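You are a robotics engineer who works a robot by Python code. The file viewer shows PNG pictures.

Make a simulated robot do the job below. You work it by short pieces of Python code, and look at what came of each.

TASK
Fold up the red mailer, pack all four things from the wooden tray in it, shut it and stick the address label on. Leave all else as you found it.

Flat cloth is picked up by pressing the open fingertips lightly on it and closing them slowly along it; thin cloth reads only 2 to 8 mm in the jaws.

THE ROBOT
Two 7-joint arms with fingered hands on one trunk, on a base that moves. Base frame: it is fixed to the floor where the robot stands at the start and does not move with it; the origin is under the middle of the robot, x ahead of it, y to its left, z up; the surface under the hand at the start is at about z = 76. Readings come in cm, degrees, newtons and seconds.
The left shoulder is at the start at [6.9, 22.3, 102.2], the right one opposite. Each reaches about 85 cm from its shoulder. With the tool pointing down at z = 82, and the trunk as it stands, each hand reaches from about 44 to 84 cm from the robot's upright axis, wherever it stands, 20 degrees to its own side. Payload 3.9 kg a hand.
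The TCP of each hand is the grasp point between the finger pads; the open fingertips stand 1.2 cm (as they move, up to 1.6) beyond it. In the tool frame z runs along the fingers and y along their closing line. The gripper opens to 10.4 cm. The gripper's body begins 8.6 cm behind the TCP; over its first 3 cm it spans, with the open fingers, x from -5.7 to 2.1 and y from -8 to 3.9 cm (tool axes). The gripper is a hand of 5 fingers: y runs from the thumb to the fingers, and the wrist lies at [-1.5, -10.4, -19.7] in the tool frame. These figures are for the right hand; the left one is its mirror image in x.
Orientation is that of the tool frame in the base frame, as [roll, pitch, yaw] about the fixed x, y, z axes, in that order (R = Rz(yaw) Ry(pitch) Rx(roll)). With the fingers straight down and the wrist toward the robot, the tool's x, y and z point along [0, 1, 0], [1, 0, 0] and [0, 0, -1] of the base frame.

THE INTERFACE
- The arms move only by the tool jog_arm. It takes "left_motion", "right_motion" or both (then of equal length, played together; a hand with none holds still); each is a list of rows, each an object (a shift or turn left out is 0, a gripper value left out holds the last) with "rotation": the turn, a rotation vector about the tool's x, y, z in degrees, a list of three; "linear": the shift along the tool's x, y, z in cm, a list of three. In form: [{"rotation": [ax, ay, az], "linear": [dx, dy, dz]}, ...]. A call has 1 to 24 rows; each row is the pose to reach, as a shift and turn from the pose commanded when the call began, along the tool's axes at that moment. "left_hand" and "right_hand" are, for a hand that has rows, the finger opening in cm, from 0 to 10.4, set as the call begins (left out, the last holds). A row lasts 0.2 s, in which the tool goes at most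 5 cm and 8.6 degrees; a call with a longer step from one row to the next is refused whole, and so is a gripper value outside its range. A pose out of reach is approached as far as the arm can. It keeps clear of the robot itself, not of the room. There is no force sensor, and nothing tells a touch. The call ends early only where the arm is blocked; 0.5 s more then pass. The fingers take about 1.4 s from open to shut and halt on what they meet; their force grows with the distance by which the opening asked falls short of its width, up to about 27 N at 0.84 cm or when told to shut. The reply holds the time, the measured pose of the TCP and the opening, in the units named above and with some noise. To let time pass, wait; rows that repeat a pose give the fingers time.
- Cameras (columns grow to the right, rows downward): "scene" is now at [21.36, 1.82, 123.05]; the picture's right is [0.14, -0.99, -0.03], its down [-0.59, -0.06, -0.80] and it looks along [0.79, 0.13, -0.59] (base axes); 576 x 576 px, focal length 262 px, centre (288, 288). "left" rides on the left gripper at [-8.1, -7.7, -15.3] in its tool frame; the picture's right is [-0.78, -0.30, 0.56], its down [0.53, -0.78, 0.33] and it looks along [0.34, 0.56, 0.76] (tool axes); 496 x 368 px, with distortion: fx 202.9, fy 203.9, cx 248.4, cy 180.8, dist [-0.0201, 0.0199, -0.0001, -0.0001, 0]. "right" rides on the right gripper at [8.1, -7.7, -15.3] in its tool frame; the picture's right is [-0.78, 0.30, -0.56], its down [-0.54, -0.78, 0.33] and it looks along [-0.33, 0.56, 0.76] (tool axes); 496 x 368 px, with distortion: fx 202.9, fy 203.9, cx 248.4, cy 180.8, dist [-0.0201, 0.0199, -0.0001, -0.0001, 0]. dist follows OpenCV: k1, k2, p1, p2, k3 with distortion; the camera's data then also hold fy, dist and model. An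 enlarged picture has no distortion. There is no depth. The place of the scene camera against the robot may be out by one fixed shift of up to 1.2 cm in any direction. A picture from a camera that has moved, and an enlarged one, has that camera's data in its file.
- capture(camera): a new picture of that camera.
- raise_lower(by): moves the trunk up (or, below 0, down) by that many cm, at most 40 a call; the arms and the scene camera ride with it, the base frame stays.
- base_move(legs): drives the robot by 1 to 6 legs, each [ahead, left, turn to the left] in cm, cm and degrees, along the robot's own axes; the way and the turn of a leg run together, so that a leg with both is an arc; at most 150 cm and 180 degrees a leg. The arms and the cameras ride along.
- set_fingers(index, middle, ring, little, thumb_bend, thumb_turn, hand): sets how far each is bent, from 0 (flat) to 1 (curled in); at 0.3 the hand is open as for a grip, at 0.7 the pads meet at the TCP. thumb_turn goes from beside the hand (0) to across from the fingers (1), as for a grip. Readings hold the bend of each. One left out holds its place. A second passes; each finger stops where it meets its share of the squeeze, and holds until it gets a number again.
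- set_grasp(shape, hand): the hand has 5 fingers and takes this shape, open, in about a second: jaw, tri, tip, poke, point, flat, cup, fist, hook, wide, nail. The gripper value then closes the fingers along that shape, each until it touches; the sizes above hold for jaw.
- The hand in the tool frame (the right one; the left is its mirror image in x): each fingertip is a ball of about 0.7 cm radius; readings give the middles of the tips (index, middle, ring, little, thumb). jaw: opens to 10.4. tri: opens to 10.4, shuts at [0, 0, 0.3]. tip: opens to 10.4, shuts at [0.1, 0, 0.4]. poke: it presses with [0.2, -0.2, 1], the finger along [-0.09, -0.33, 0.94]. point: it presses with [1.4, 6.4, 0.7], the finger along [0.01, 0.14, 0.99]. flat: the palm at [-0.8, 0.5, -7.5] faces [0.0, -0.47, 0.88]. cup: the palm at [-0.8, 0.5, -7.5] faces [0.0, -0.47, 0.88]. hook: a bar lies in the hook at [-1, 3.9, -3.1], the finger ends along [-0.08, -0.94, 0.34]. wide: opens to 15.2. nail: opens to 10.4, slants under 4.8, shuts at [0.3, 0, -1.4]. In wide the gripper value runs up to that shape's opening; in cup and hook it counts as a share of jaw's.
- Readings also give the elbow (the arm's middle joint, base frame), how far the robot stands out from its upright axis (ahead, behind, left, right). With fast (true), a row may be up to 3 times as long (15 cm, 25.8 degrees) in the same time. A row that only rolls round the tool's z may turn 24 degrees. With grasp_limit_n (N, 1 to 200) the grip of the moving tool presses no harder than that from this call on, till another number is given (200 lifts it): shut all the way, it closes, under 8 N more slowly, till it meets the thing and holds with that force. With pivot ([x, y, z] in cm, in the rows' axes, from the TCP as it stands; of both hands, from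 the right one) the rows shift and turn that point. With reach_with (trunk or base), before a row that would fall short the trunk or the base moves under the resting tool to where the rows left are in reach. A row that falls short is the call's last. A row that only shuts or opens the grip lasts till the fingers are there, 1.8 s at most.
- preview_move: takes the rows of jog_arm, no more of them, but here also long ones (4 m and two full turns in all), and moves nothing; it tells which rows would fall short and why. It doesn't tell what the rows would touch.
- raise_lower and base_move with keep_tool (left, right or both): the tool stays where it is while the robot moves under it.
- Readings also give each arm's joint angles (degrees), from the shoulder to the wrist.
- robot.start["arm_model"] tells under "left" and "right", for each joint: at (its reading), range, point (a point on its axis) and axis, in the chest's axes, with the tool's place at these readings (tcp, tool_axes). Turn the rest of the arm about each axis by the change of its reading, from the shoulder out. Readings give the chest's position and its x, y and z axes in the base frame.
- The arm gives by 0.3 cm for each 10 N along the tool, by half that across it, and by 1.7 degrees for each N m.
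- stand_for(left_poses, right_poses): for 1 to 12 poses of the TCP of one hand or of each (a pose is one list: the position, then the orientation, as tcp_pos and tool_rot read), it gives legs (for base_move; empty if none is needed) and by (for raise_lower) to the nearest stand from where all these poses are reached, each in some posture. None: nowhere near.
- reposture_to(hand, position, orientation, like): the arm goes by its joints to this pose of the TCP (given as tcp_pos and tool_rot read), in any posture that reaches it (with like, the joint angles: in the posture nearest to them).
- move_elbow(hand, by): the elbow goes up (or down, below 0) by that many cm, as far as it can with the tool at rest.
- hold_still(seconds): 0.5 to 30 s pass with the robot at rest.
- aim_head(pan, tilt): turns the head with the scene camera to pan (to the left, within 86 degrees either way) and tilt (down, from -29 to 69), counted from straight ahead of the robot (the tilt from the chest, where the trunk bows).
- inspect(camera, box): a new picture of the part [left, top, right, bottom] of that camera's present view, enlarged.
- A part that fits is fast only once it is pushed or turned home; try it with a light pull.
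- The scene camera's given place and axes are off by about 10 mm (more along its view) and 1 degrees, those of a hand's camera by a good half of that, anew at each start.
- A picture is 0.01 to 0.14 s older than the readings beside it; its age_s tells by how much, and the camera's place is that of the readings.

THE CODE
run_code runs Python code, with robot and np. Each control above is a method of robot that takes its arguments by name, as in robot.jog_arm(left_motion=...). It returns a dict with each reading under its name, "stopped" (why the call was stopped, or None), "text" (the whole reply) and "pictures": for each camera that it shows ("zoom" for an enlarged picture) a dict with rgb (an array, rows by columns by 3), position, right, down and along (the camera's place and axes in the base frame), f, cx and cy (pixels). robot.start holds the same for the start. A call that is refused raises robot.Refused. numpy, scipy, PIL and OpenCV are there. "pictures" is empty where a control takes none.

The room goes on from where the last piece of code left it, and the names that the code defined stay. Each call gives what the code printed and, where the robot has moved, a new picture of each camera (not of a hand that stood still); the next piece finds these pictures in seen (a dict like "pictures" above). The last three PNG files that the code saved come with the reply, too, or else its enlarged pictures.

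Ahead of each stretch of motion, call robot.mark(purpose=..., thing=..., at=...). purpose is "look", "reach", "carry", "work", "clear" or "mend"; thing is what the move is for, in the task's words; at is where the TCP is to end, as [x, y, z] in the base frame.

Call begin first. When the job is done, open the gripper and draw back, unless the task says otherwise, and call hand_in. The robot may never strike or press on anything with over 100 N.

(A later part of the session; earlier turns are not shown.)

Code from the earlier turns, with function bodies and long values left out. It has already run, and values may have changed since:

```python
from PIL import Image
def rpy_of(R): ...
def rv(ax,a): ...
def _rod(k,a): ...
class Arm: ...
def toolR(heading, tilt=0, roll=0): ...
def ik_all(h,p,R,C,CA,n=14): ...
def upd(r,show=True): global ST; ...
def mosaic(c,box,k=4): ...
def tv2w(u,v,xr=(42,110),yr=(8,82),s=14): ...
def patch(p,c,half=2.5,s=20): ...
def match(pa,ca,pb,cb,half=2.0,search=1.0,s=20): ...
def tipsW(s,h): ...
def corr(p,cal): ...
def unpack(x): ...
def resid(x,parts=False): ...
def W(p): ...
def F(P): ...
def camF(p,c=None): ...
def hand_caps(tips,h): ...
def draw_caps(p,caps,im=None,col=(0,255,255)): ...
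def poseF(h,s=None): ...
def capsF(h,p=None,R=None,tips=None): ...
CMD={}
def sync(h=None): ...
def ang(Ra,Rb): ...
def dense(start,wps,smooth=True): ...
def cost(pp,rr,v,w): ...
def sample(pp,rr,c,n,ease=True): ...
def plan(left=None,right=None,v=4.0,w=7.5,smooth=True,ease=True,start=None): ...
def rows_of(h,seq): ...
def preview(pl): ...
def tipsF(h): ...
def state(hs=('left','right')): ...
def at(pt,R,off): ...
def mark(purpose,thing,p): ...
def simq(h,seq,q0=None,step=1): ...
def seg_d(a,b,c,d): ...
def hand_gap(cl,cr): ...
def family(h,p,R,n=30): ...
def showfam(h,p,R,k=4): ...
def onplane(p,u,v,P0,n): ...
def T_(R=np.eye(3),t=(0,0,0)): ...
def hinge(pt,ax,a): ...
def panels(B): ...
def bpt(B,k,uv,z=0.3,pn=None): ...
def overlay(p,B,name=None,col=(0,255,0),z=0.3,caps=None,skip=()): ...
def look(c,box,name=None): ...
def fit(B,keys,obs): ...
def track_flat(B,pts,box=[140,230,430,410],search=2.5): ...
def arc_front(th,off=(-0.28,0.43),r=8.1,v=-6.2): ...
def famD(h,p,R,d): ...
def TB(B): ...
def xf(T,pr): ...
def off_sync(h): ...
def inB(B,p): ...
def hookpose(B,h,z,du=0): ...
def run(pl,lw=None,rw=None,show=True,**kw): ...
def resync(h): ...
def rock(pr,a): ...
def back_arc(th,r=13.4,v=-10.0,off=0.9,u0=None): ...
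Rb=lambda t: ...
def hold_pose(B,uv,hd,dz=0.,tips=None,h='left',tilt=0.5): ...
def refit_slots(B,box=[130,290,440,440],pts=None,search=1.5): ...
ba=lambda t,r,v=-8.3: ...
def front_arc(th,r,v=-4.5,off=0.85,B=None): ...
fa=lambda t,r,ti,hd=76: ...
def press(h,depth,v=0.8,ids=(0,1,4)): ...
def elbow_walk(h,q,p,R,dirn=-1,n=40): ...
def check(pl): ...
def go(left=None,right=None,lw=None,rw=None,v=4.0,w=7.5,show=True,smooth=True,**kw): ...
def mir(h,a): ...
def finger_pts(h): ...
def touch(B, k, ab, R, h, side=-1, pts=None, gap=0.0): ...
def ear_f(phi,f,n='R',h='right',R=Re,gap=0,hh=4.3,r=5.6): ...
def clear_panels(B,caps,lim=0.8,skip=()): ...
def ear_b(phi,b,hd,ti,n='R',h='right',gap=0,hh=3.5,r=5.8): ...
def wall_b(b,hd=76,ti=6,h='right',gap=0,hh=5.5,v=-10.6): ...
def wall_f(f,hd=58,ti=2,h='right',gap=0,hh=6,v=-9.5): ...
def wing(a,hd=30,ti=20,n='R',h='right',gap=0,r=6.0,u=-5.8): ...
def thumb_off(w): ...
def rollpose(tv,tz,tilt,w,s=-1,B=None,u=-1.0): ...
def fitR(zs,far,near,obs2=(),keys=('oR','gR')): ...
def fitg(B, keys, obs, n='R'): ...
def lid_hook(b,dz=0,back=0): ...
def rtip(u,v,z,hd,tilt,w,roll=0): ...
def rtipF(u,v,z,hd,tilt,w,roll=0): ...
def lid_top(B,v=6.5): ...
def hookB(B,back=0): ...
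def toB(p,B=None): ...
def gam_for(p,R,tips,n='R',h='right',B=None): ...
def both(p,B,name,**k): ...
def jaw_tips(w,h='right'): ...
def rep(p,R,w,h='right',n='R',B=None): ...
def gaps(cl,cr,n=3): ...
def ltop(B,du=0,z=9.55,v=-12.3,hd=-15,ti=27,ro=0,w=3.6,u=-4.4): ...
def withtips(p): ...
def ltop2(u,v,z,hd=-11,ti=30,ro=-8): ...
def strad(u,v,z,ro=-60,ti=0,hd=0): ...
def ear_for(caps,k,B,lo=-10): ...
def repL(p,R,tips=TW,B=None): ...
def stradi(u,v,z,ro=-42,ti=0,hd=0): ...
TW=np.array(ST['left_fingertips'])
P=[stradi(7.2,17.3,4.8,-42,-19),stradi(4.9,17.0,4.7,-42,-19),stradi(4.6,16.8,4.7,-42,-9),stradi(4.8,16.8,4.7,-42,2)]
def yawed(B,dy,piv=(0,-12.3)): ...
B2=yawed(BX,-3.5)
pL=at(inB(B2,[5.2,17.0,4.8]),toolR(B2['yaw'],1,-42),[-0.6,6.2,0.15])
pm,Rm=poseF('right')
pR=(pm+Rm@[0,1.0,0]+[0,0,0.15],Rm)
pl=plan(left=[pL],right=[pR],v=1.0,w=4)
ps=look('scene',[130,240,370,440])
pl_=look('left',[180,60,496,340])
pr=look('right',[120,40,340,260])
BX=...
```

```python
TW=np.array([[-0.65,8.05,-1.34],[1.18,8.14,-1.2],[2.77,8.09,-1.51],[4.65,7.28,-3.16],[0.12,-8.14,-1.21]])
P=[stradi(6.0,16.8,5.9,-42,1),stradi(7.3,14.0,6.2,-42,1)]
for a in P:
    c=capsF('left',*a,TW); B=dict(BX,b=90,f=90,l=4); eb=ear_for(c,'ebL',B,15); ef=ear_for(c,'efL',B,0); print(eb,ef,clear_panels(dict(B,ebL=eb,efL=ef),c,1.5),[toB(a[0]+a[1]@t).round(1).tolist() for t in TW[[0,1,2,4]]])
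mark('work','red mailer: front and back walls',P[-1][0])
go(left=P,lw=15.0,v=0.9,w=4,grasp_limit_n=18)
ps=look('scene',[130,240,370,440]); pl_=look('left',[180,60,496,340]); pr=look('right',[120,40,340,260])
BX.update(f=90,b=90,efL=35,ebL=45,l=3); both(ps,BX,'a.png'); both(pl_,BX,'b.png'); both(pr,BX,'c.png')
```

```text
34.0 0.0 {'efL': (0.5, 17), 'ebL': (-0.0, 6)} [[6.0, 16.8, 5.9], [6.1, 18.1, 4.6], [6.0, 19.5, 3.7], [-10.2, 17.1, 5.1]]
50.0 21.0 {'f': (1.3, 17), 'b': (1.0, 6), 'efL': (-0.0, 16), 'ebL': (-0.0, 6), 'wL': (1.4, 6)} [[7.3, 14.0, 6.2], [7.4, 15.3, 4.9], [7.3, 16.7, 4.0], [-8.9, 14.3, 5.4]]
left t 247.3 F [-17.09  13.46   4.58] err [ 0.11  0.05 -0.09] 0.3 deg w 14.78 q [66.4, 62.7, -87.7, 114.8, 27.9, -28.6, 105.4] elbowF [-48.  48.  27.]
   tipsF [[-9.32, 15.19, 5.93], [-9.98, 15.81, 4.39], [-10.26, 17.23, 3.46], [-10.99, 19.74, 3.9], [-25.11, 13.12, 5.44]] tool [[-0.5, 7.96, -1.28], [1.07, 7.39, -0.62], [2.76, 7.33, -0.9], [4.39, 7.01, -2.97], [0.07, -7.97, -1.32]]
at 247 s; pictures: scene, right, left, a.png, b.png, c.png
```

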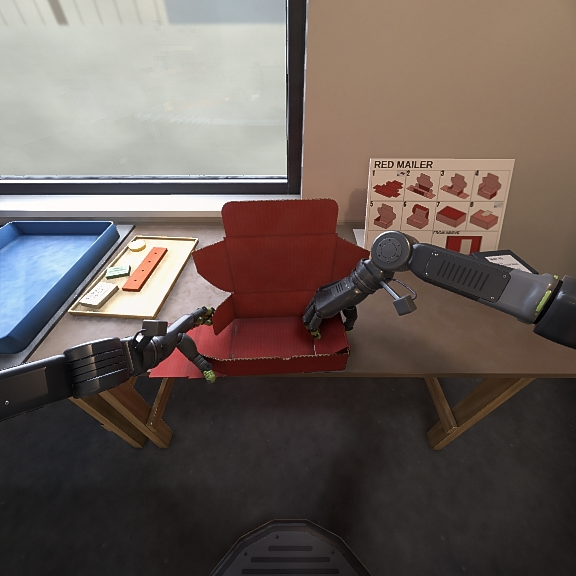

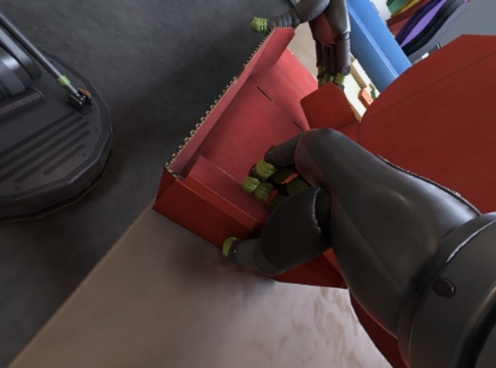

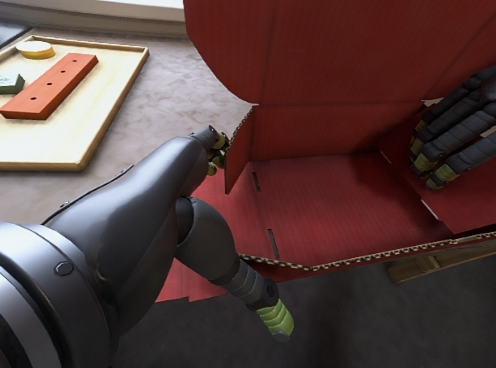

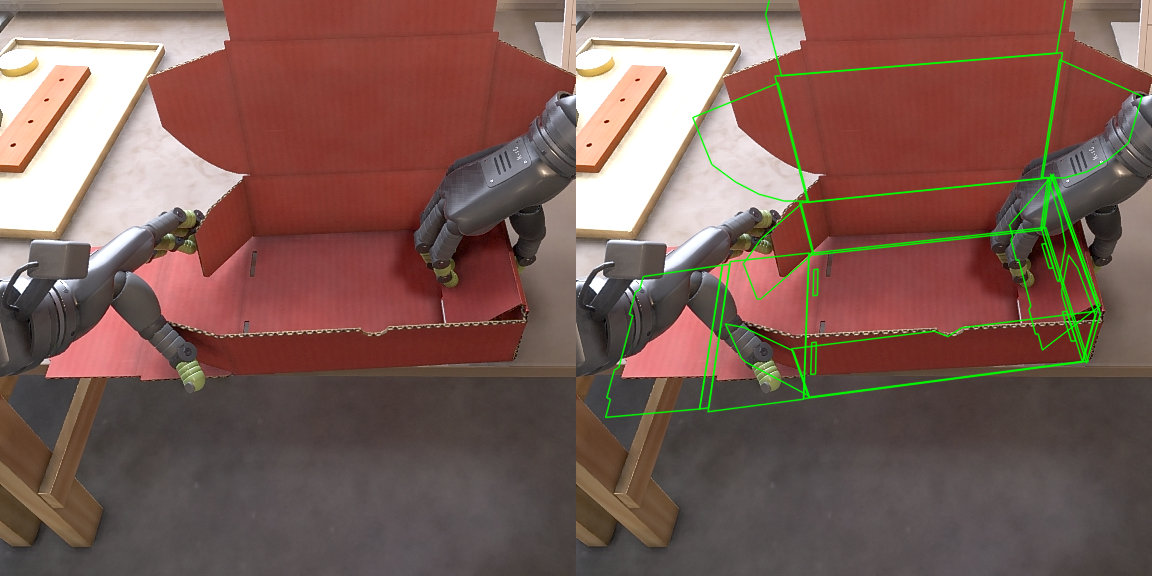

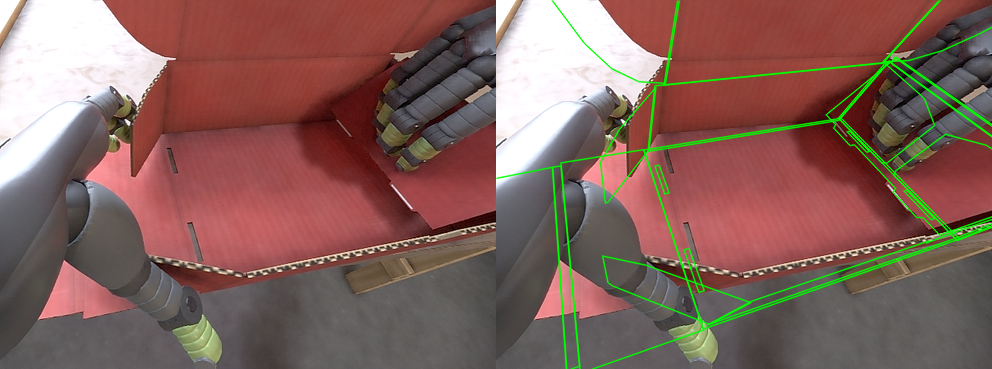

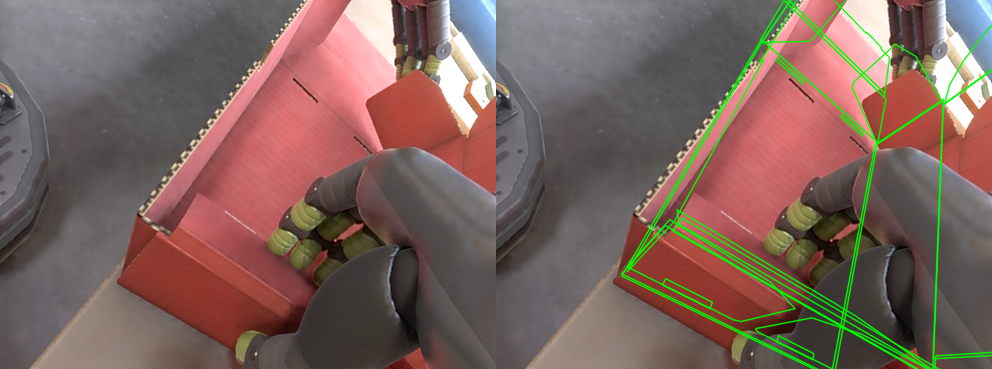

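```python
BX=fit(dict(BX,f=83,b=82,yaw=3),['u','v','yaw','f','b','l','efL','ebL','wL'],[(ps,'f',(-16.05,1.1,0.15),(360,331)),(ps,'f',(-16.05,-1.1,0.15),(388,330)),(ps,'f',(-16.05,-12.25,0.15),(526,320)),(ps,'oR',(-8,-12.65,0),(513,360)),(ps,'f',(-16.05,12.25,0.15),(220,335)),
 (ps,'iL',(-7.3,29.15),(46,377)),(ps,'slotLf',(5.78,11.9),(254,251)),(ps,'ebL',(14.2,19.65),(195,236)),(ps,'b',(15.95,11.5),(250,175)),(ps,'l',(31.3,11.5),(225,41)),(ps,'l',(31.3,-11.5),(498,32)),(ps,'wL',(28.1,18.6),(149,76)),
 (pl_,'slotLf',(5.78,11.9),(170,148)),(pl_,'f',(-16.05,12.25,0.15),(245,274)),(pl_,'b',(7.95,12.25),(162,133)),(pl_,'b',(15.95,11.5),(176,59)),(pl_,'efL',(-15.4,17.3,0.15),(163,260)),
 (pr,'oR',(-8,-12.65,0),(117,284)),(pr,'f',(-16.05,-12.25,0.15),(137,214)),(pr,'slotLn',(-5.78,11.9),(293,79)),(pr,'b',(15.95,11.5),(468,135))])
TW=np.array(ST['left_fingertips'])
print([toB(t).round(1).tolist() for t in tipsF('left')],[toB(t).round(1).tolist() for t in tipsF('right')]); print(clear_panels(BX,capsF('left'),2),ST['left_bend'],ST['right_bend'])
def ovc(p,B,name):
    a=np.clip((p['rgb']/255.)**0.7*255*1.1,0,255).astype(np.uint8); Image.fromarray(overlay(dict(p,rgb=a),B,caps=capsF('left')[4:]+capsF('right')[4:])).resize((a.shape[1]*2,a.shape[0]*2),Image.BICUBIC).save(name)
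ps2=look('scene',[160,290,250,390]); ovc(ps2,BX,'a.png'); pl2=look('left',[170,90,340,350]); ovc(pl2,BX,'b.png')
```

```text
fit {'u': -13.32, 'v': -0.72, 'yaw': 3.61, 'f': 82.6, 'b': 82.15, 'l': 4.54, 'efL': 21.73, 'ebL': 57.09, 'wL': -0.8} res [0.13 0.1  0.17 0.34 0.22 0.08 0.08 0.12 0.27 0.02 0.02 0.01 0.09 0.31
 0.1  0.2  0.87 0.18 0.34 0.32 0.28]
[[5.0, 15.6, 5.9], [4.4, 16.3, 4.4], [4.2, 17.7, 3.5], [3.6, 20.3, 3.9], [-10.9, 14.6, 5.4]] [[-1.9, -7.3, 4.6], [-0.3, -7.3, 4.5], [1.4, -7.6, 5.1], [2.8, -7.5, 6.1], [-1.2, -13.3, 4.9]]
{'efL': (1.1, 16), 'ebL': (-0.1, 6)} [0.16, 0.22, 0.2, 0.11, 0.0, 1.0] [0.53, 0.53, 0.56, 0.57, 0.53, 1.0]
at 247 s; pictures: a.png, b.png
```

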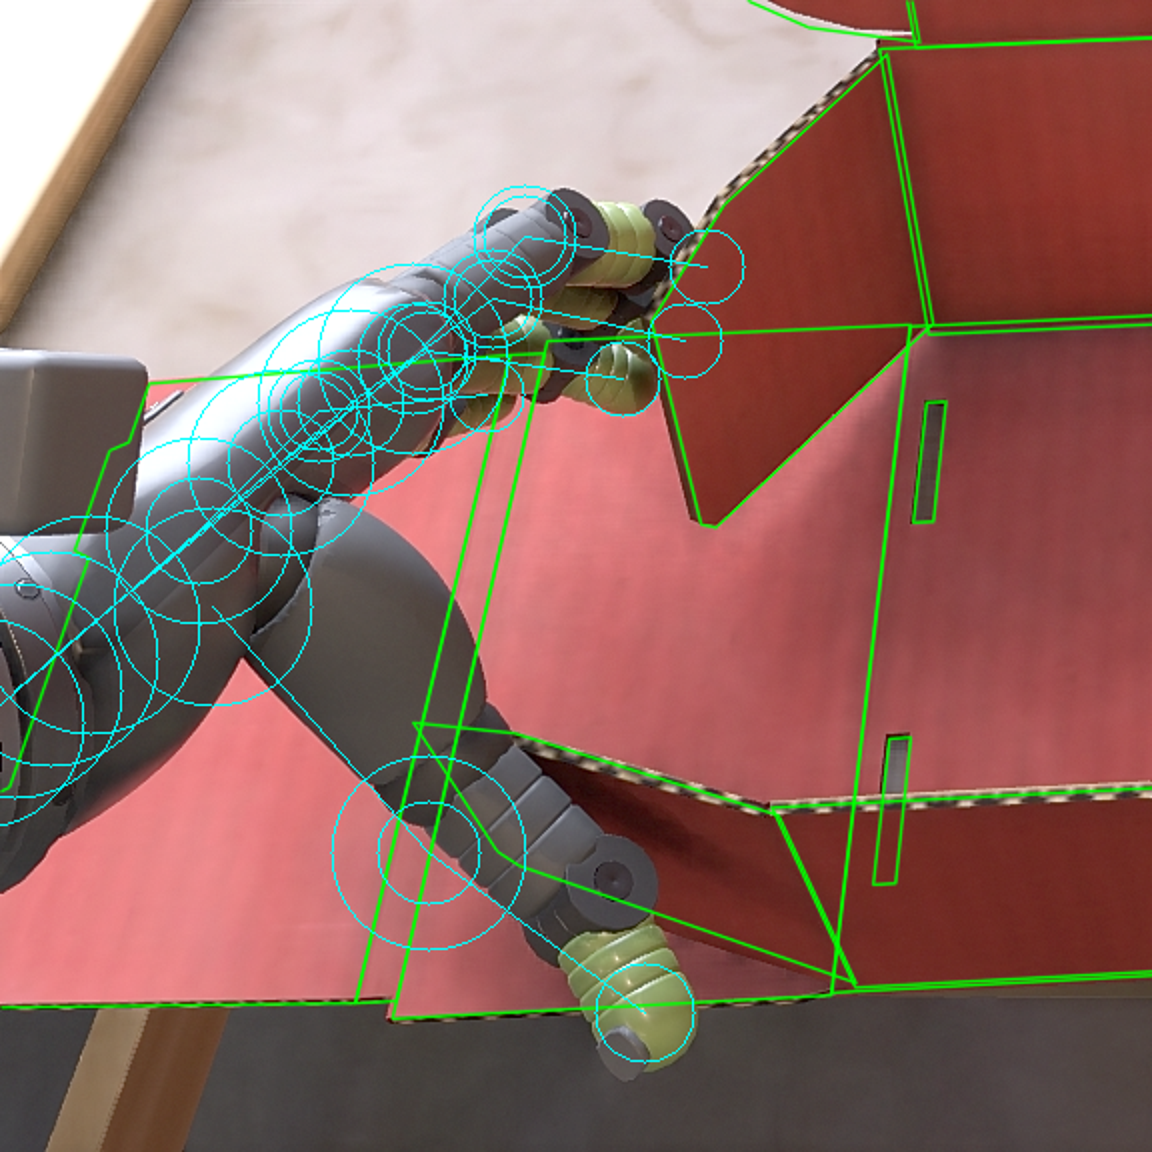

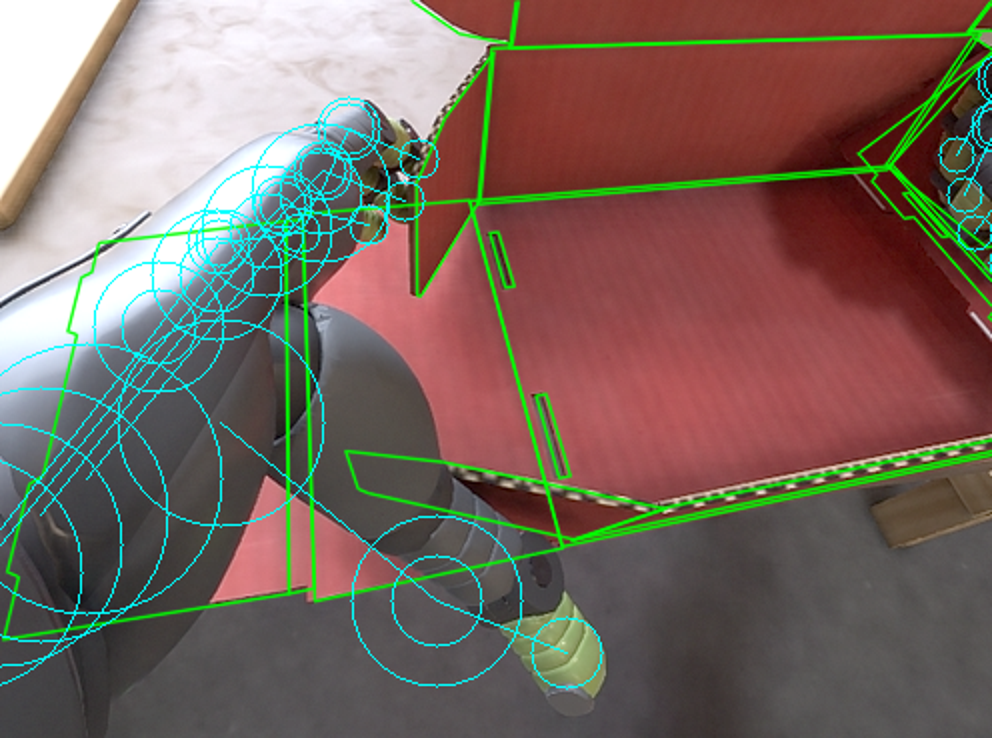

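```python
BX.update(sR=42,iR=93)
def brk(du=0,dv=0,dz=0,w=6.4,ti=-24,ro=50,hd=0,B=None):
    B=B or BX; t=jaw_tips(w); return at(inB(B,[8.75+du,-10.7+dv,6.0+dz]),toolR(B['yaw']+hd,ti,ro),t[0])
Bu=dict(BX,b=90,f=90,l=4)
for w,ti,ro,hd in [(6.4,-24,50,0),(6.4,-15,50,10),(7.5,-10,55,12),(7.5,0,55,18),(7.5,0,45,18),(7.5,0,65,18)]:
    p,R=brk(w=w,ti=ti,ro=ro,hd=hd); t=jaw_tips(w); c=capsF('right',p,R,t)
    print((w,ti,ro,hd),[toB(p+R@a).round(1).tolist() for a in t],clear_panels(Bu,c,1.5),'minz',round(min(min(a[2],b[2])-r for a,b,r in c),1)); showfam('right',p,R,3)
```

```text
(6.4, -24, 50, 0) [[8.8, -10.7, 6.0], [8.7, -11.8, 4.7], [8.9, -13.1, 3.6], [9.5, -15.3, 3.5], [1.6, -13.6, 7.7]] {'b': (-0.2, 6), 'l': (1.3, 6), 'ebR': (0.1, 9), 'oR': (-0.0, 17), 'sR': (0.2, 17), 'iR': (0.6, 6), 'wR': (0.3, 16)} minz 2.7
   el [-37. -27.  14.] q [ 53.   4.   6.  57.  50. -94.   4.] m 21
   el [-37. -33.  16.] q [ 54.  17. -19.  57.  73. -83.  10.] m 32
   el [-37. -40.  22.] q [ 66.  30. -58.  57. 107. -64.  10.] m 51
(6.4, -15, 50, 10) [[8.8, -10.7, 6.0], [8.9, -11.8, 4.7], [9.3, -13.1, 3.6], [10.0, -15.2, 3.6], [1.7, -14.0, 6.9]] {'b': (-0.2, 6), 'l': (1.2, 6), 'ebR': (0.2, 9), 'oR': (0.4, 17), 'sR': (1.0, 17), 'iR': (0.6, 6), 'wR': (0.8, 16)} minz 2.8
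   el [-37. -28.  14.] q [ 52.   5.   5.  57.  53. -92.  -2.] m 23
   el [-38. -32.  15.] q [ 53.  13. -10.  57.  68. -85.   2.] m 30
   el [-33. -15.  24.] q [  74.  -19.   77.   57.  -20. -103.  -36.] m 4
(7.5, -10, 55, 12) [[8.8, -10.7, 6.0], [8.9, -11.6, 4.6], [9.3, -12.8, 3.4], [9.9, -15.0, 3.2], [0.5, -14.2, 6.5]] {'b': (-0.2, 6), 'l': (1.1, 6), 'efR': (1.2, 17), 'ebR': (0.3, 9), 'oR': (0.5, 9), 'sR': (1.4, 17), 'iR': (0.6, 6), 'wR': (1.3, 6)} minz 2.4
   el [-39. -28.  12.] q [ 48.   5.   9.  60.  56. -91.  -3.] m 24
   el [-38. -23.  13.] q [ 51.  -4.  27.  60.  38. -99. -11.] m 16
   el [-33. -38.  36.] q [ 100.   27. -145.   60. -149.  -46.  -46.] m 2
(7.5, 0, 55, 18) [[8.8, -10.7, 6.0], [9.0, -11.6, 4.6], [9.5, -12.8, 3.4], [10.0, -15.0, 3.2], [0.4, -13.9, 5.6]] {'b': (-0.2, 6), 'l': (1.0, 6), 'efR': (0.9, 17), 'ebR': (0.4, 9), 'oR': (0.2, 17), 'sR': (1.3, 6), 'iR': (0.6, 6), 'wR': (1.0, 4)} minz 2.4
   el [-41. -28.  11.] q [ 44.   5.   8.  65.  60. -86.  -6.] m 28
   el [-39. -22.  12.] q [ 47.  -6.  27.  65.  41. -96. -13.] m 17
   el [-40. -43.  20.] q [ 60.  36. -59.  65. 120. -49.  -5.] m 44
(7.5, 0, 45, 18) [[8.8, -10.7, 6.0], [9.1, -11.8, 4.8], [9.6, -13.2, 3.8], [10.2, -15.4, 4.1], [0.4, -14.0, 5.7]] {'b': (-0.2, 6), 'l': (0.8, 6), 'efR': (1.0, 17), 'ebR': (0.4, 9), 'oR': (0.3, 17), 'sR': (1.2, 6), 'iR': (0.6, 6), 'wR': (-0.1, 4)} minz 3.0
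   el [-41. -28.  10.] q [ 43.   6.   3.  71.  54. -86.  -4.] m 29
   el [-41. -35.  12.] q [ 45.  19. -16.  71.  72. -73.   3.] m 42
   el [-40. -43.  20.] q [ 59.  37. -56.  71. 103. -49.   4.] m 60
(7.5, 0, 65, 18) [[8.8, -10.7, 6.0], [9.0, -11.4, 4.4], [9.3, -12.3, 3.1], [9.9, -14.5, 2.5], [0.3, -13.8, 5.5]] {'b': (-0.2, 6), 'l': (1.2, 6), 'efR': (0.8, 17), 'ebR': (0.5, 9), 'oR': (0.2, 17), 'iR': (0.6, 6), 'wR': (1.3, 6)} minz 1.7
   el [-40. -28.  11.] q [ 45.   6.   9.  57.  68. -86.  -7.] m 29
   el [-41. -34.  12.] q [ 45.  17. -11.  57.  88. -74.  -4.] m 40
   el [-33. -17.  23.] q [  75.  -17.   96.   57.  -17. -104.  -44.] m 6
at 247 s; pictures: none, as the robot has not moved
```

```python
def lin(u,v,z,w=3.6,hd=-5,ti=23,ro=-10,B=None,t=None):
    B=B or BX; return at(inB(B,[u,v,z]),toolR(B['yaw']+hd,ti,ro),jaw_tips(w,'left')[0] if t is None else t)
for a in [(-5,-7.6,7.6),(-5.2,-7.8,7.5,3.4,-3,25,-12)]:
    p,R=lin(*a); t=jaw_tips(a[3] if len(a)>3 else 3.6,'left'); c=capsF('left',p,R,t)
    print([toB(p+R@x).round(1).tolist() for x in t],gaps(c,capsF('right')),gam_for(p,R,t,'R','left')[::2])
p1,R1=CMD['left']; wait=lin(-5.2,-7.8,7.5,3.4,-3,25,-12)
L=[(p1+R1@[0,-0.3,-5.5],R1),(np.array([-19.5,13,15.]),toolR(5,5,-30)),(np.array([-21,1,15.]),toolR(2,18,-18)),lin(-5.8,-7.2,11.5,3.4,-3,25,-12),wait]
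pl=plan(left=L,v=4,w=7)
for i in range(0,len(pl['left']),2):
    cl=capsF('left',*pl['left'][i],TW if i<4 else jaw_tips(3.4,'left')); print(i,pl['left'][i][0].round(1),gaps(cl,capsF('right'),1),clear_panels(dict(BX,ebL=35,efL=10),cl,1.5))
for q,e,el in simq('left',pl['left'],step=3): print(q.round(0),round(e,2),el.round(0))
```

```text
[[-5.0, -7.6, 7.6], [-4.8, -5.9, 7.3], [-4.8, -4.2, 7.3], [-5.4, -2.5, 8.4], [-9.7, -6.9, 5.7]] [(np.float64(-0.1), 5, 4), (np.float64(0.1), 6, 4), (np.float64(0.5), 5, 5)] (np.float64(114.0), {'f': (-0.0, 17), 'iR': (-0.0, 6)})
[[-5.2, -7.8, 7.5], [-5.1, -6.1, 7.1], [-5.1, -4.4, 7.1], [-5.8, -2.7, 8.1], [-9.6, -7.4, 5.5]] [(np.float64(0.2), 5, 4), (np.float64(0.4), 6, 4), (np.float64(0.8), 5, 5)] (np.float64(116.0), {'f': (-0.0, 17), 'iR': (-0.0, 6)})
0 [-17.5  15.1   5.8] [(np.float64(21.2), 6, 11)] {'ebL': (-0.5, 9)}
2 [-18.7  16.1  11.7] [(np.float64(22.3), 6, 11)] {}
4 [-19.8  11.3  15. ] [(np.float64(16.7), 6, 5)] {}
6 [-20.8   4.6  15. ] [(np.float64(11.0), 6, 5)] {}
8 [-21.   -2.2  14.5] [(np.float64(4.9), 6, 4)] {}
10 [-21.   -7.8  10.9] [(np.float64(1.1), 6, 4)] {'f': (1.0, 17)}
12 [-20.4  -8.4   6.7] [(np.float64(0.2), 5, 4)] {'f': (-0.0, 17), 'iR': (1.3, 6)}
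[ 69.  66. -89. 115.  32. -26. 102.] 0.0 [-49.  49.  28.]
[ 85.  68. -89. 127.  45. -46.  95.] 0.0 [-49.  50.  32.]
[ 85.  44. -90. 134.  26. -78. 108.] 0.0 [-39.  42.  30.]
[ 83.  19. -96. 124.  15. -96. 112.] 0.01 [-32.  29.  28.]
[  78.   12. -103.  114.    5.  -95.  115.] 0.02 [-32.  25.  25.]
[  78.   12. -103.  114.    5.  -95.  115.] 0.02 [-32.  25.  25.]
at 247 s; pictures: none, as the robot has not moved
```

```python
wait=lin(-5.5,-7.8,7.4,3.7,-3,26,-12); L[3]=lin(-6.0,-7.2,11.5,3.7,-3,26,-12); L[4]=wait
pR=rtip(-0.9,-6.9,6.5,BX['yaw']+90,12,5.3); rep(*pR,5.3)
c=capsF('left',*wait,jaw_tips(3.7,'left')); print(gaps(c,capsF('right',*pR,jaw_tips(5.3))),gam_for(*wait,jaw_tips(3.7,'left'),'R','left')[::2])
mark('reach','red mailer: right inner wall',wait[0])
go(left=L[:1],v=2.5,show=False)
pl=plan(left=L[1:],v=4,w=7); n=len(pl['left']); pr2=plan(right=[pR],v=0.5)['right']; pl['right']=pr2+[pr2[-1]]*(n-len(pr2)); check(pl)
run(pl,lw=3.7,rw=5.3,grasp_limit_n=200)
print([toB(t).round(1).tolist() for t in tipsF('left')],[toB(t).round(1).tolist() for t in tipsF('right')])
ps=look('scene',[170,220,390,420]); pl_=look('left',[180,100,400,330]); pr=look('right',[120,40,340,260])
BX.update(sR=40,iR=78,ebL=30,efL=10); both(ps,BX,'a.png'); both(pl_,BX,'b.png'); both(pr,BX,'c.png')
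```

```text
g 122.0 {'efR': (0.5, 17), 'oR': (-0.1, 17), 'iR': (0.0, 6)} idx [-0.9 -6.9  6.5] th [ -0.3 -13.5   5.2]
[(np.float64(2.4), 5, 5), (np.float64(2.4), 8, 5), (np.float64(2.5), 9, 5)] (np.float64(118.0), {'f': (0.6, 17), 'iR': (0.0, 6)})
left t 252.3 F [-20.91  -8.42   6.43] err [-0.14  0.04 -0.08] 0.4 deg w 3.61 q [78.6, 10.9, -105.9, 114.7, 5.0, -96.3, 117.9] elbowF [-32.  25.  25.]
   tipsF [[-18.52, -8.89, 7.29], [-18.49, -7.14, 6.91], [-18.62, -5.53, 6.94], [-18.98, -3.71, 7.74], [-23.18, -8.76, 5.0]] tool [[-0.67, 2.47, 0.37], [1.12, 2.52, 0.4], [2.68, 2.58, 0.01], [4.3, 2.78, -1.19], [0.0, -2.68, 0.33]]
right t 252.3 F [-12.95 -10.92   6.36] err [0.02 0.03 0.21] 0.3 deg w 5.39 q [78.6, 35.2, -81.7, 72.9, 122.6, -61.2, -70.1] elbowF [-36. -42.  27.]
   tipsF [[-13.75, -7.48, 6.69], [-12.08, -7.49, 6.64], [-10.45, -7.43, 6.98], [-8.99, -7.56, 8.24], [-12.62, -14.28, 5.37]] tool [[0.59, 3.48, 0.39], [-1.08, 3.36, 0.41], [-2.71, 3.39, 0.06], [-4.15, 3.44, -1.22], [-0.13, -3.5, 0.28]]
[[-5.7, -7.8, 7.3], [-5.6, -6.1, 6.9], [-5.6, -4.5, 6.9], [-5.8, -2.6, 7.7], [-10.3, -7.4, 5.0]] [[-0.9, -6.7, 6.7], [0.8, -6.8, 6.6], [2.4, -6.9, 7.0], [3.9, -7.1, 8.2], [-0.2, -13.6, 5.4]]
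at 252 s; pictures: scene, right, left, a.png, b.png, c.png
```

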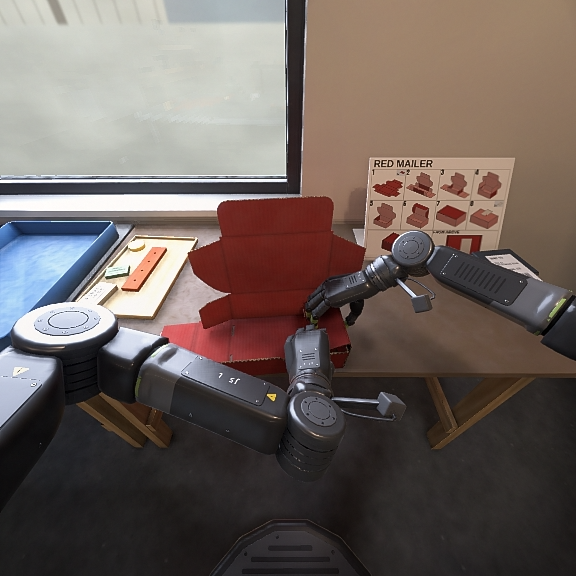

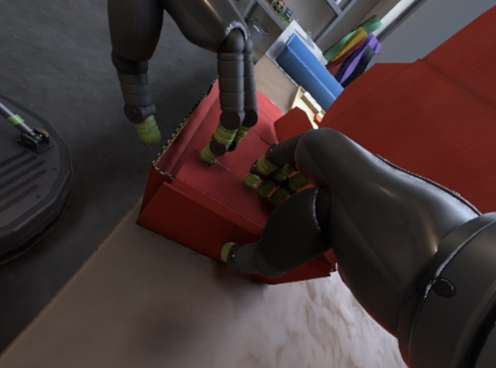

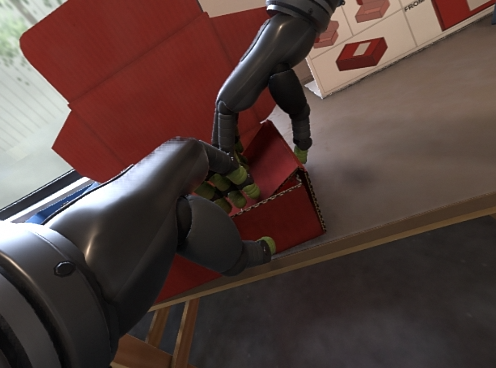

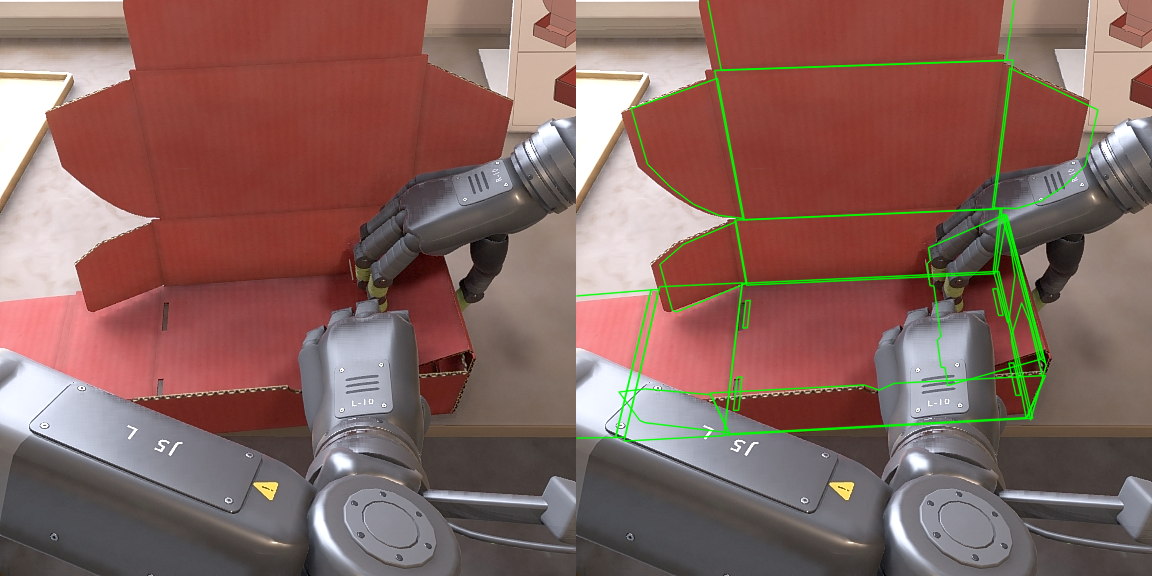

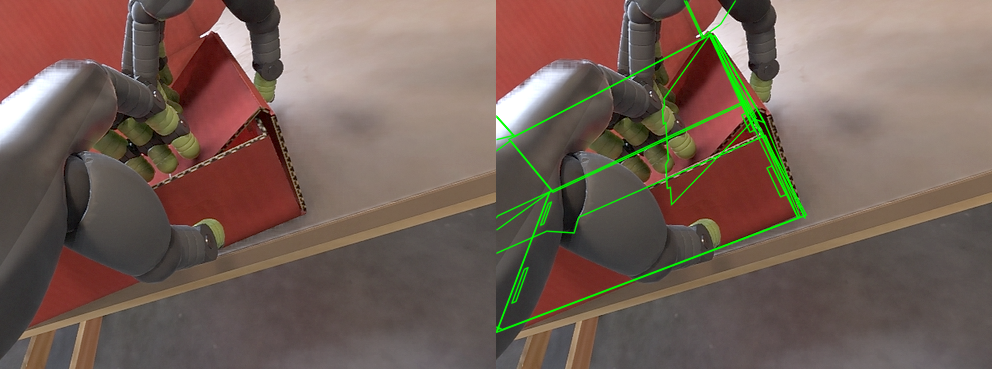

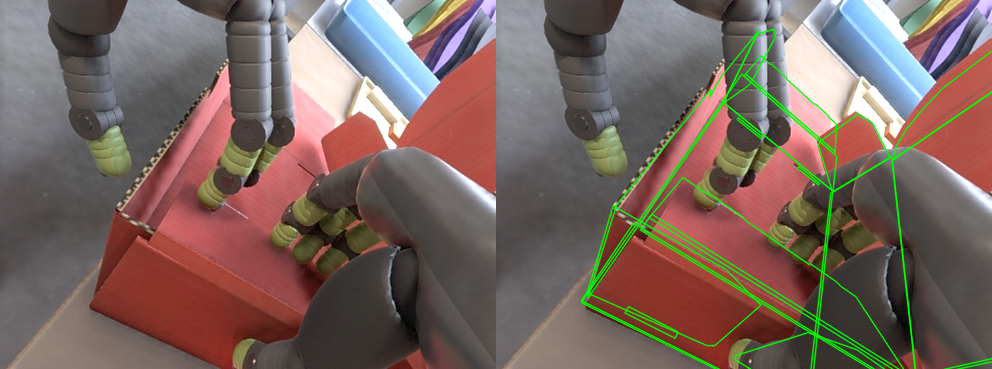

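```python
BX.update(v=-0.55,yaw=4.2,u=-13.25,oR=87.5)
kwb=dict(w=7.5,ti=-4,ro=55,hd=14); fin=brk(du=1.3,dv=0.1,**kwb); t=jaw_tips(7.5)
print([toB(fin[0]+fin[1]@a).round(1).tolist() for a in t],clear_panels(BX,capsF('right',*fin,t),1.5))
p1,R1=CMD['right']; pre=(fin[0]+[0.3,-4.5,1.0],fin[1])
Rr=[(p1+[0,-1.0,4.5],R1),(np.array([-13,-18.5,12.]),toolR(72,8,14)),(np.array([-10.5,-22,9.]),toolR(40,0,38)),pre]
pl=plan(right=Rr,v=3.5,w=8)
for i in range(0,len(pl['right']),2):
    c=capsF('right',*pl['right'][i],t); print(i,pl['right'][i][0].round(1),gaps(capsF('left'),c,1),clear_panels(BX,c,1.5))
for q,e,el in simq('right',pl['right']+[fin],step=3): print(q.round(0),round(e,2),el.round(0))
```

```text
[[10.0, -10.6, 6.0], [10.3, -11.5, 4.6], [10.7, -12.7, 3.4], [11.2, -15.0, 3.2], [1.6, -13.7, 5.9]] {'b': (0.3, 6), 'l': (1.1, 6), 'ebR': (0.4, 17), 'oR': (-0.2, 17), 'sR': (1.3, 17), 'wR': (0.8, 4)}
0 [-13.  -11.2   8. ] [(np.float64(2.7), 8, 6)] {'oR': (1.1, 17), 'sR': (1.4, 17)}
2 [-13.  -13.8  11.4] [(np.float64(3.5), 5, 6)] {}
4 [-13.  -17.9  12. ] [(np.float64(6.5), 5, 6)] {'wR': (0.6, 13)}
6 [-12.7 -20.   11.6] [(np.float64(8.9), 5, 6)] {'wR': (0.5, 15)}
8 [-11.7 -21.5  10.2] [(np.float64(11.4), 6, 6)] {'wR': (1.2, 8)}
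10 [-10.3 -22.    8.8] [(np.float64(13.4), 6, 6)] {}
12 [ -7.9 -19.7   7.6] [(np.float64(12.6), 6, 17)] {}
14 [ -6.1 -17.1   6.9] [(np.float64(11.0), 6, 17)] {}
[ 80.  36. -81.  74. 123. -62. -69.] 0.02 [-36. -42.  28.]
[ 84.  43. -82.  76. 125. -64. -55.] 0.01 [-37. -45.  30.]
[ 84.  47. -84.  74. 128. -63. -40.] 0.0 [-39. -47.  30.]
[ 81.  46. -85.  66. 133. -62. -29.] 0.0 [-39. -47.  29.]
[ 76.  42. -83.  59. 141. -55. -20.] 0.01 [-38. -45.  27.]
[ 73.  36. -84.  59. 142. -44. -13.] 0.01 [-37. -42.  25.]
[ 73.  36. -84.  59. 142. -44. -13.] 0.01 [-37. -42.  25.]
at 252 s; pictures: none, as the robot has not moved
```

```python
mark('reach','red mailer: back right corner',fin[0])
go(right=Rr,rw=7.5,v=3.5,w=8)
ps=look('scene',[170,220,390,420]); pl_=look('left',[180,60,400,290]); pr=look('right',[120,60,400,320])
both(ps,BX,'a.png'); both(pl_,BX,'b.png'); both(pr,BX,'c.png')
```

```text
right t 255.8 F [ -5.86 -17.21   7.03] err [ 0.2  -0.09  0.13] 0.3 deg w 7.68 q [73.1, 39.7, -80.2, 57.6, 140.9, -50.1, -13.8] elbowF [-38. -44.  25.]
   tipsF [[-1.98, -14.92, 7.04], [-1.64, -15.9, 5.76], [-1.25, -17.06, 4.6], [-0.63, -18.96, 4.19], [-10.27, -18.72, 6.97]] tool [[0.58, 4.45, 0.47], [-1.07, 4.46, 0.37], [-2.72, 4.45, 0.04], [-4.21, 4.35, -1.36], [-0.09, -4.65, 0.31]]
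at 256 s; pictures: scene, right, a.png, b.png, c.png
```

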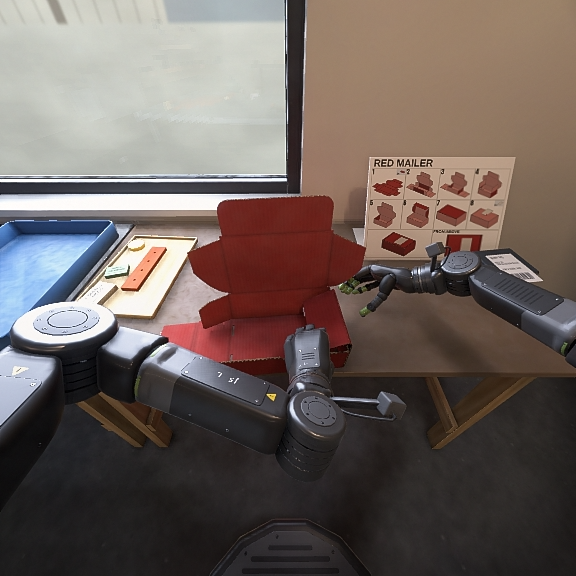

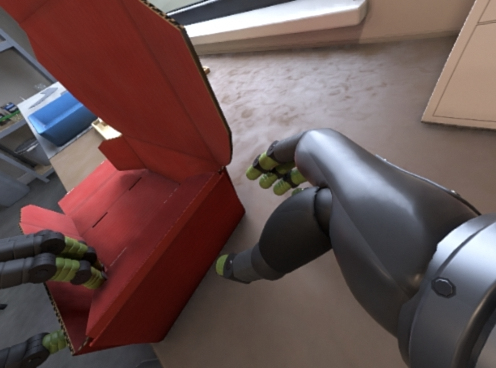

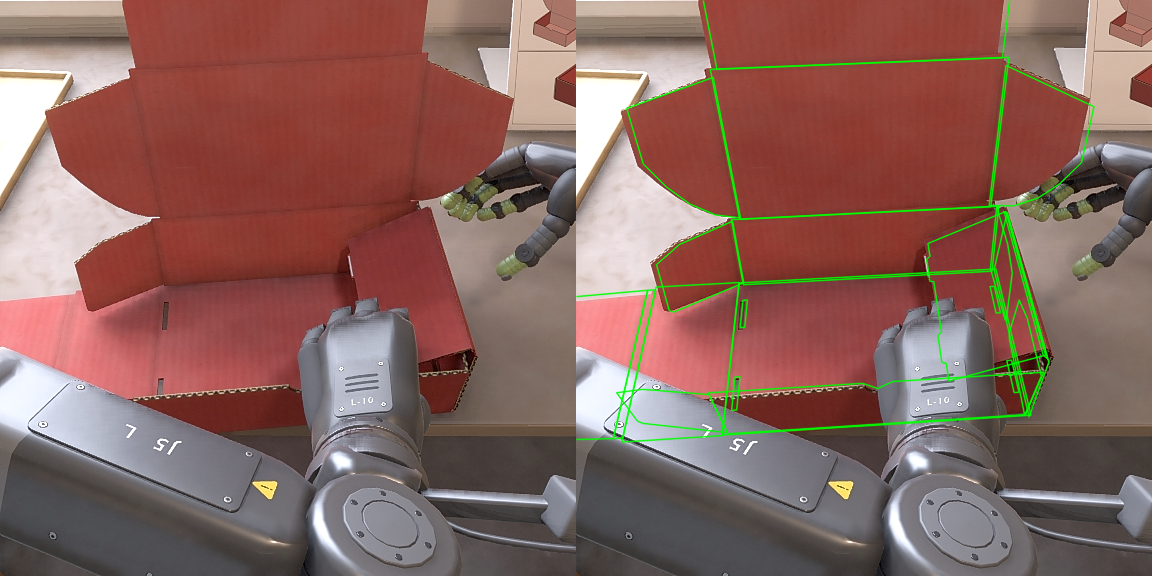

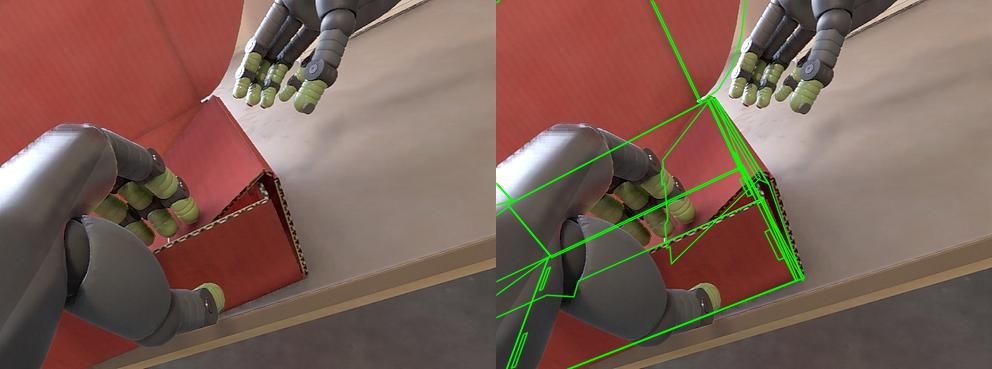

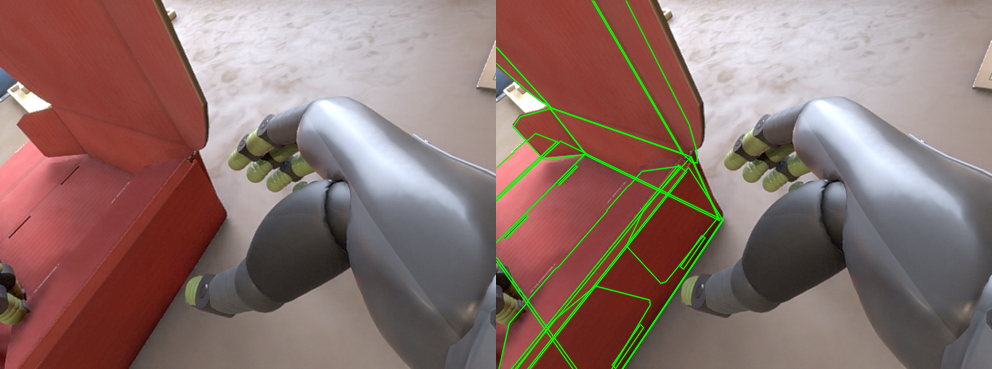

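```python
BX=fit(BX,['u','v','yaw','f','b','l','oR','sR','iR','wR'],[(ps,'f',(-16.05,1.1,0.15),(288,386)),(ps,'f',(-16.05,-12.25,0.15),(470,372)),(ps,'oR',(-8,-12.65,0),(455,413)),(ps,'oR',(-8,-20.65,0),(478,355)),(ps,'iR',(-7.65,-21.4,0),(467,349)),(ps,'iR',(7.3,-29.15,0),(348,242)),
 (ps,'slotLf',(5.78,11.9),(166,302)),(ps,'b',(15.95,11.5),(160,218)),(ps,'l',(31.3,11.5),(130,69)),(ps,'l',(31.3,-11.5),(428,53)),(ps,'wR',(28.1,-18.6),(513,98)),
 (pl_,'oR',(-8,-12.65,0),(307,278)),(pl_,'oR',(-8,-20.65,0),(279,177)),(pl_,'f',(-16.05,-12.25,0.15),(269,199)),(pl_,'iR',(-7.65,-21.4,0),(265,171)),(pl_,'oR',(8,-20.65,0),(218,97)),
 (pr,'oR',(8,-12.65,0),(227,217)),(pr,'oR',(8,-20.65,0),(196,163)),(pr,'slotLf',(5.78,11.9),(78,168)),(pr,'b',(15.95,11.5),(53,107))])
tr=np.array(ST['right_fingertips']); tl=np.array(ST['left_fingertips'])
print([toB(t).round(1).tolist() for t in tipsF('left')])
def brk2(u,v,z,ti=-4,ro=55,hd=14): return at(inB(BX,[u,v,z]),toolR(BX['yaw']+hd,ti,ro),tr[0])
a=brk2(10.0,-10.6,6.1); b=brk2(8.65,-10.2,6.1)
for p,R in (a,b): print([toB(p+R@x).round(1).tolist() for x in tr],clear_panels(dict(BX,b=90,oR=90),capsF('right',p,R,tr),1.2))
l1=lin(-4.1,-7.7,7.6,hd=-3,ti=22,ro=-12,t=tl[0]); print([toB(l1[0]+l1[1]@x).round(1).tolist() for x in tl],clear_panels(dict(BX,f=90,oR=90),capsF('left',*l1,tl),1.2))
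```

```text
fit {'u': -13.23, 'v': -0.43, 'yaw': 5.52, 'f': 81.44, 'b': 80.61, 'l': 5.93, 'oR': 86.82, 'sR': 44.5, 'iR': 75.73, 'wR': 16.71} res [0.06 0.12 0.09 0.21 0.09 0.05 0.02 0.12 0.04 0.11 0.1  0.23 0.09 0.05
 0.24 0.16 0.11 0.07 0.15 0.11]
[[-6.1, -7.9, 7.5], [-5.9, -6.2, 7.0], [-5.8, -4.6, 7.0], [-6.0, -2.7, 7.8], [-10.7, -7.3, 5.0]]
[[10.0, -10.6, 6.1], [10.3, -11.6, 4.8], [10.6, -12.8, 3.6], [11.1, -14.7, 3.2], [1.5, -13.8, 6.0]] {'b': (1.1, 6), 'ebR': (0.5, 17), 'oR': (0.1, 17)}
[[8.7, -10.2, 6.1], [8.9, -11.2, 4.8], [9.2, -12.4, 3.6], [9.7, -14.3, 3.2], [0.1, -13.4, 6.0]] {'b': (-0.3, 6), 'l': (0.8, 6), 'efR': (0.9, 17), 'ebR': (0.2, 17), 'oR': (-0.3, 17), 'iR': (0.8, 6), 'wR': (0.3, 4)}
[[-4.1, -7.7, 7.6], [-3.9, -5.9, 7.1], [-3.9, -4.3, 7.2], [-4.1, -2.5, 8.0], [-8.9, -7.2, 5.5]] {'f': (-0.1, 17), 'iR': (0.3, 6)}
at 256 s; pictures: none, as the robot has not moved
```

```python
l1=lin(-3.95,-7.7,7.4,hd=-3,ti=22,ro=-12,t=tl[0])
mark('work','red mailer: front and back walls',b[0])
go(right=[a],v=1.5,show=False)
go(right=[b],left=[l1],v=0.5,w=2)
print([toB(t).round(1).tolist() for t in tipsF('left')],[toB(t).round(1).tolist() for t in tipsF('right')])
ps=look('scene',[170,220,390,420]); pl_=look('left',[200,90,360,260]); pr=look('right',[0,100,280,368])
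BX.update(f=90,b=90,oR=90,l=4); both(ps,BX,'a.png'); both(pl_,BX,'b.png'); both(pr,BX,'c.png')
```

```text
left t 259.2 F [-18.87  -8.12   6.55] err [-0.01 -0.11 -0.03] 0.2 deg w 3.71 q [80.0, 12.0, -102.9, 111.5, 11.0, -92.2, 115.7] elbowF [-32.  25.  26.]
   tipsF [[-16.4, -8.45, 7.28], [-16.5, -6.8, 6.81], [-16.94, -5.23, 6.8], [-17.33, -3.41, 7.61], [-21.22, -8.5, 5.27]] tool [[-0.58, 2.51, 0.33], [1.13, 2.45, 0.43], [2.69, 2.22, -0.01], [4.31, 2.37, -1.21], [0.0, -2.68, 0.33]]
right t 259.2 F [ -7.34 -12.27   6.3 ] err [ 0.13 -0.13  0.22] 0.3 deg w 7.51 q [71.7, 37.6, -80.5, 63.2, 137.4, -44.4, -10.0] elbowF [-38. -43.  24.]
   tipsF [[-3.5, -9.85, 6.39], [-3.14, -10.85, 5.05], [-2.72, -12.0, 3.89], [-2.06, -13.89, 3.47], [-11.65, -13.76, 6.28]] tool [[0.64, 4.47, 0.47], [-1.07, 4.46, 0.37], [-2.72, 4.45, 0.04], [-4.21, 4.35, -1.36], [0.01, -4.55, 0.33]]
[[-3.9, -7.7, 7.3], [-3.9, -6.0, 6.8], [-4.2, -4.4, 6.8], [-4.4, -2.6, 7.6], [-8.7, -7.3, 5.3]] [[8.8, -10.3, 6.4], [9.0, -11.3, 5.0], [9.3, -12.5, 3.9], [9.8, -14.5, 3.5], [0.3, -13.4, 6.3]]
at 259 s; pictures: scene, right, left, a.png, b.png, c.png
```

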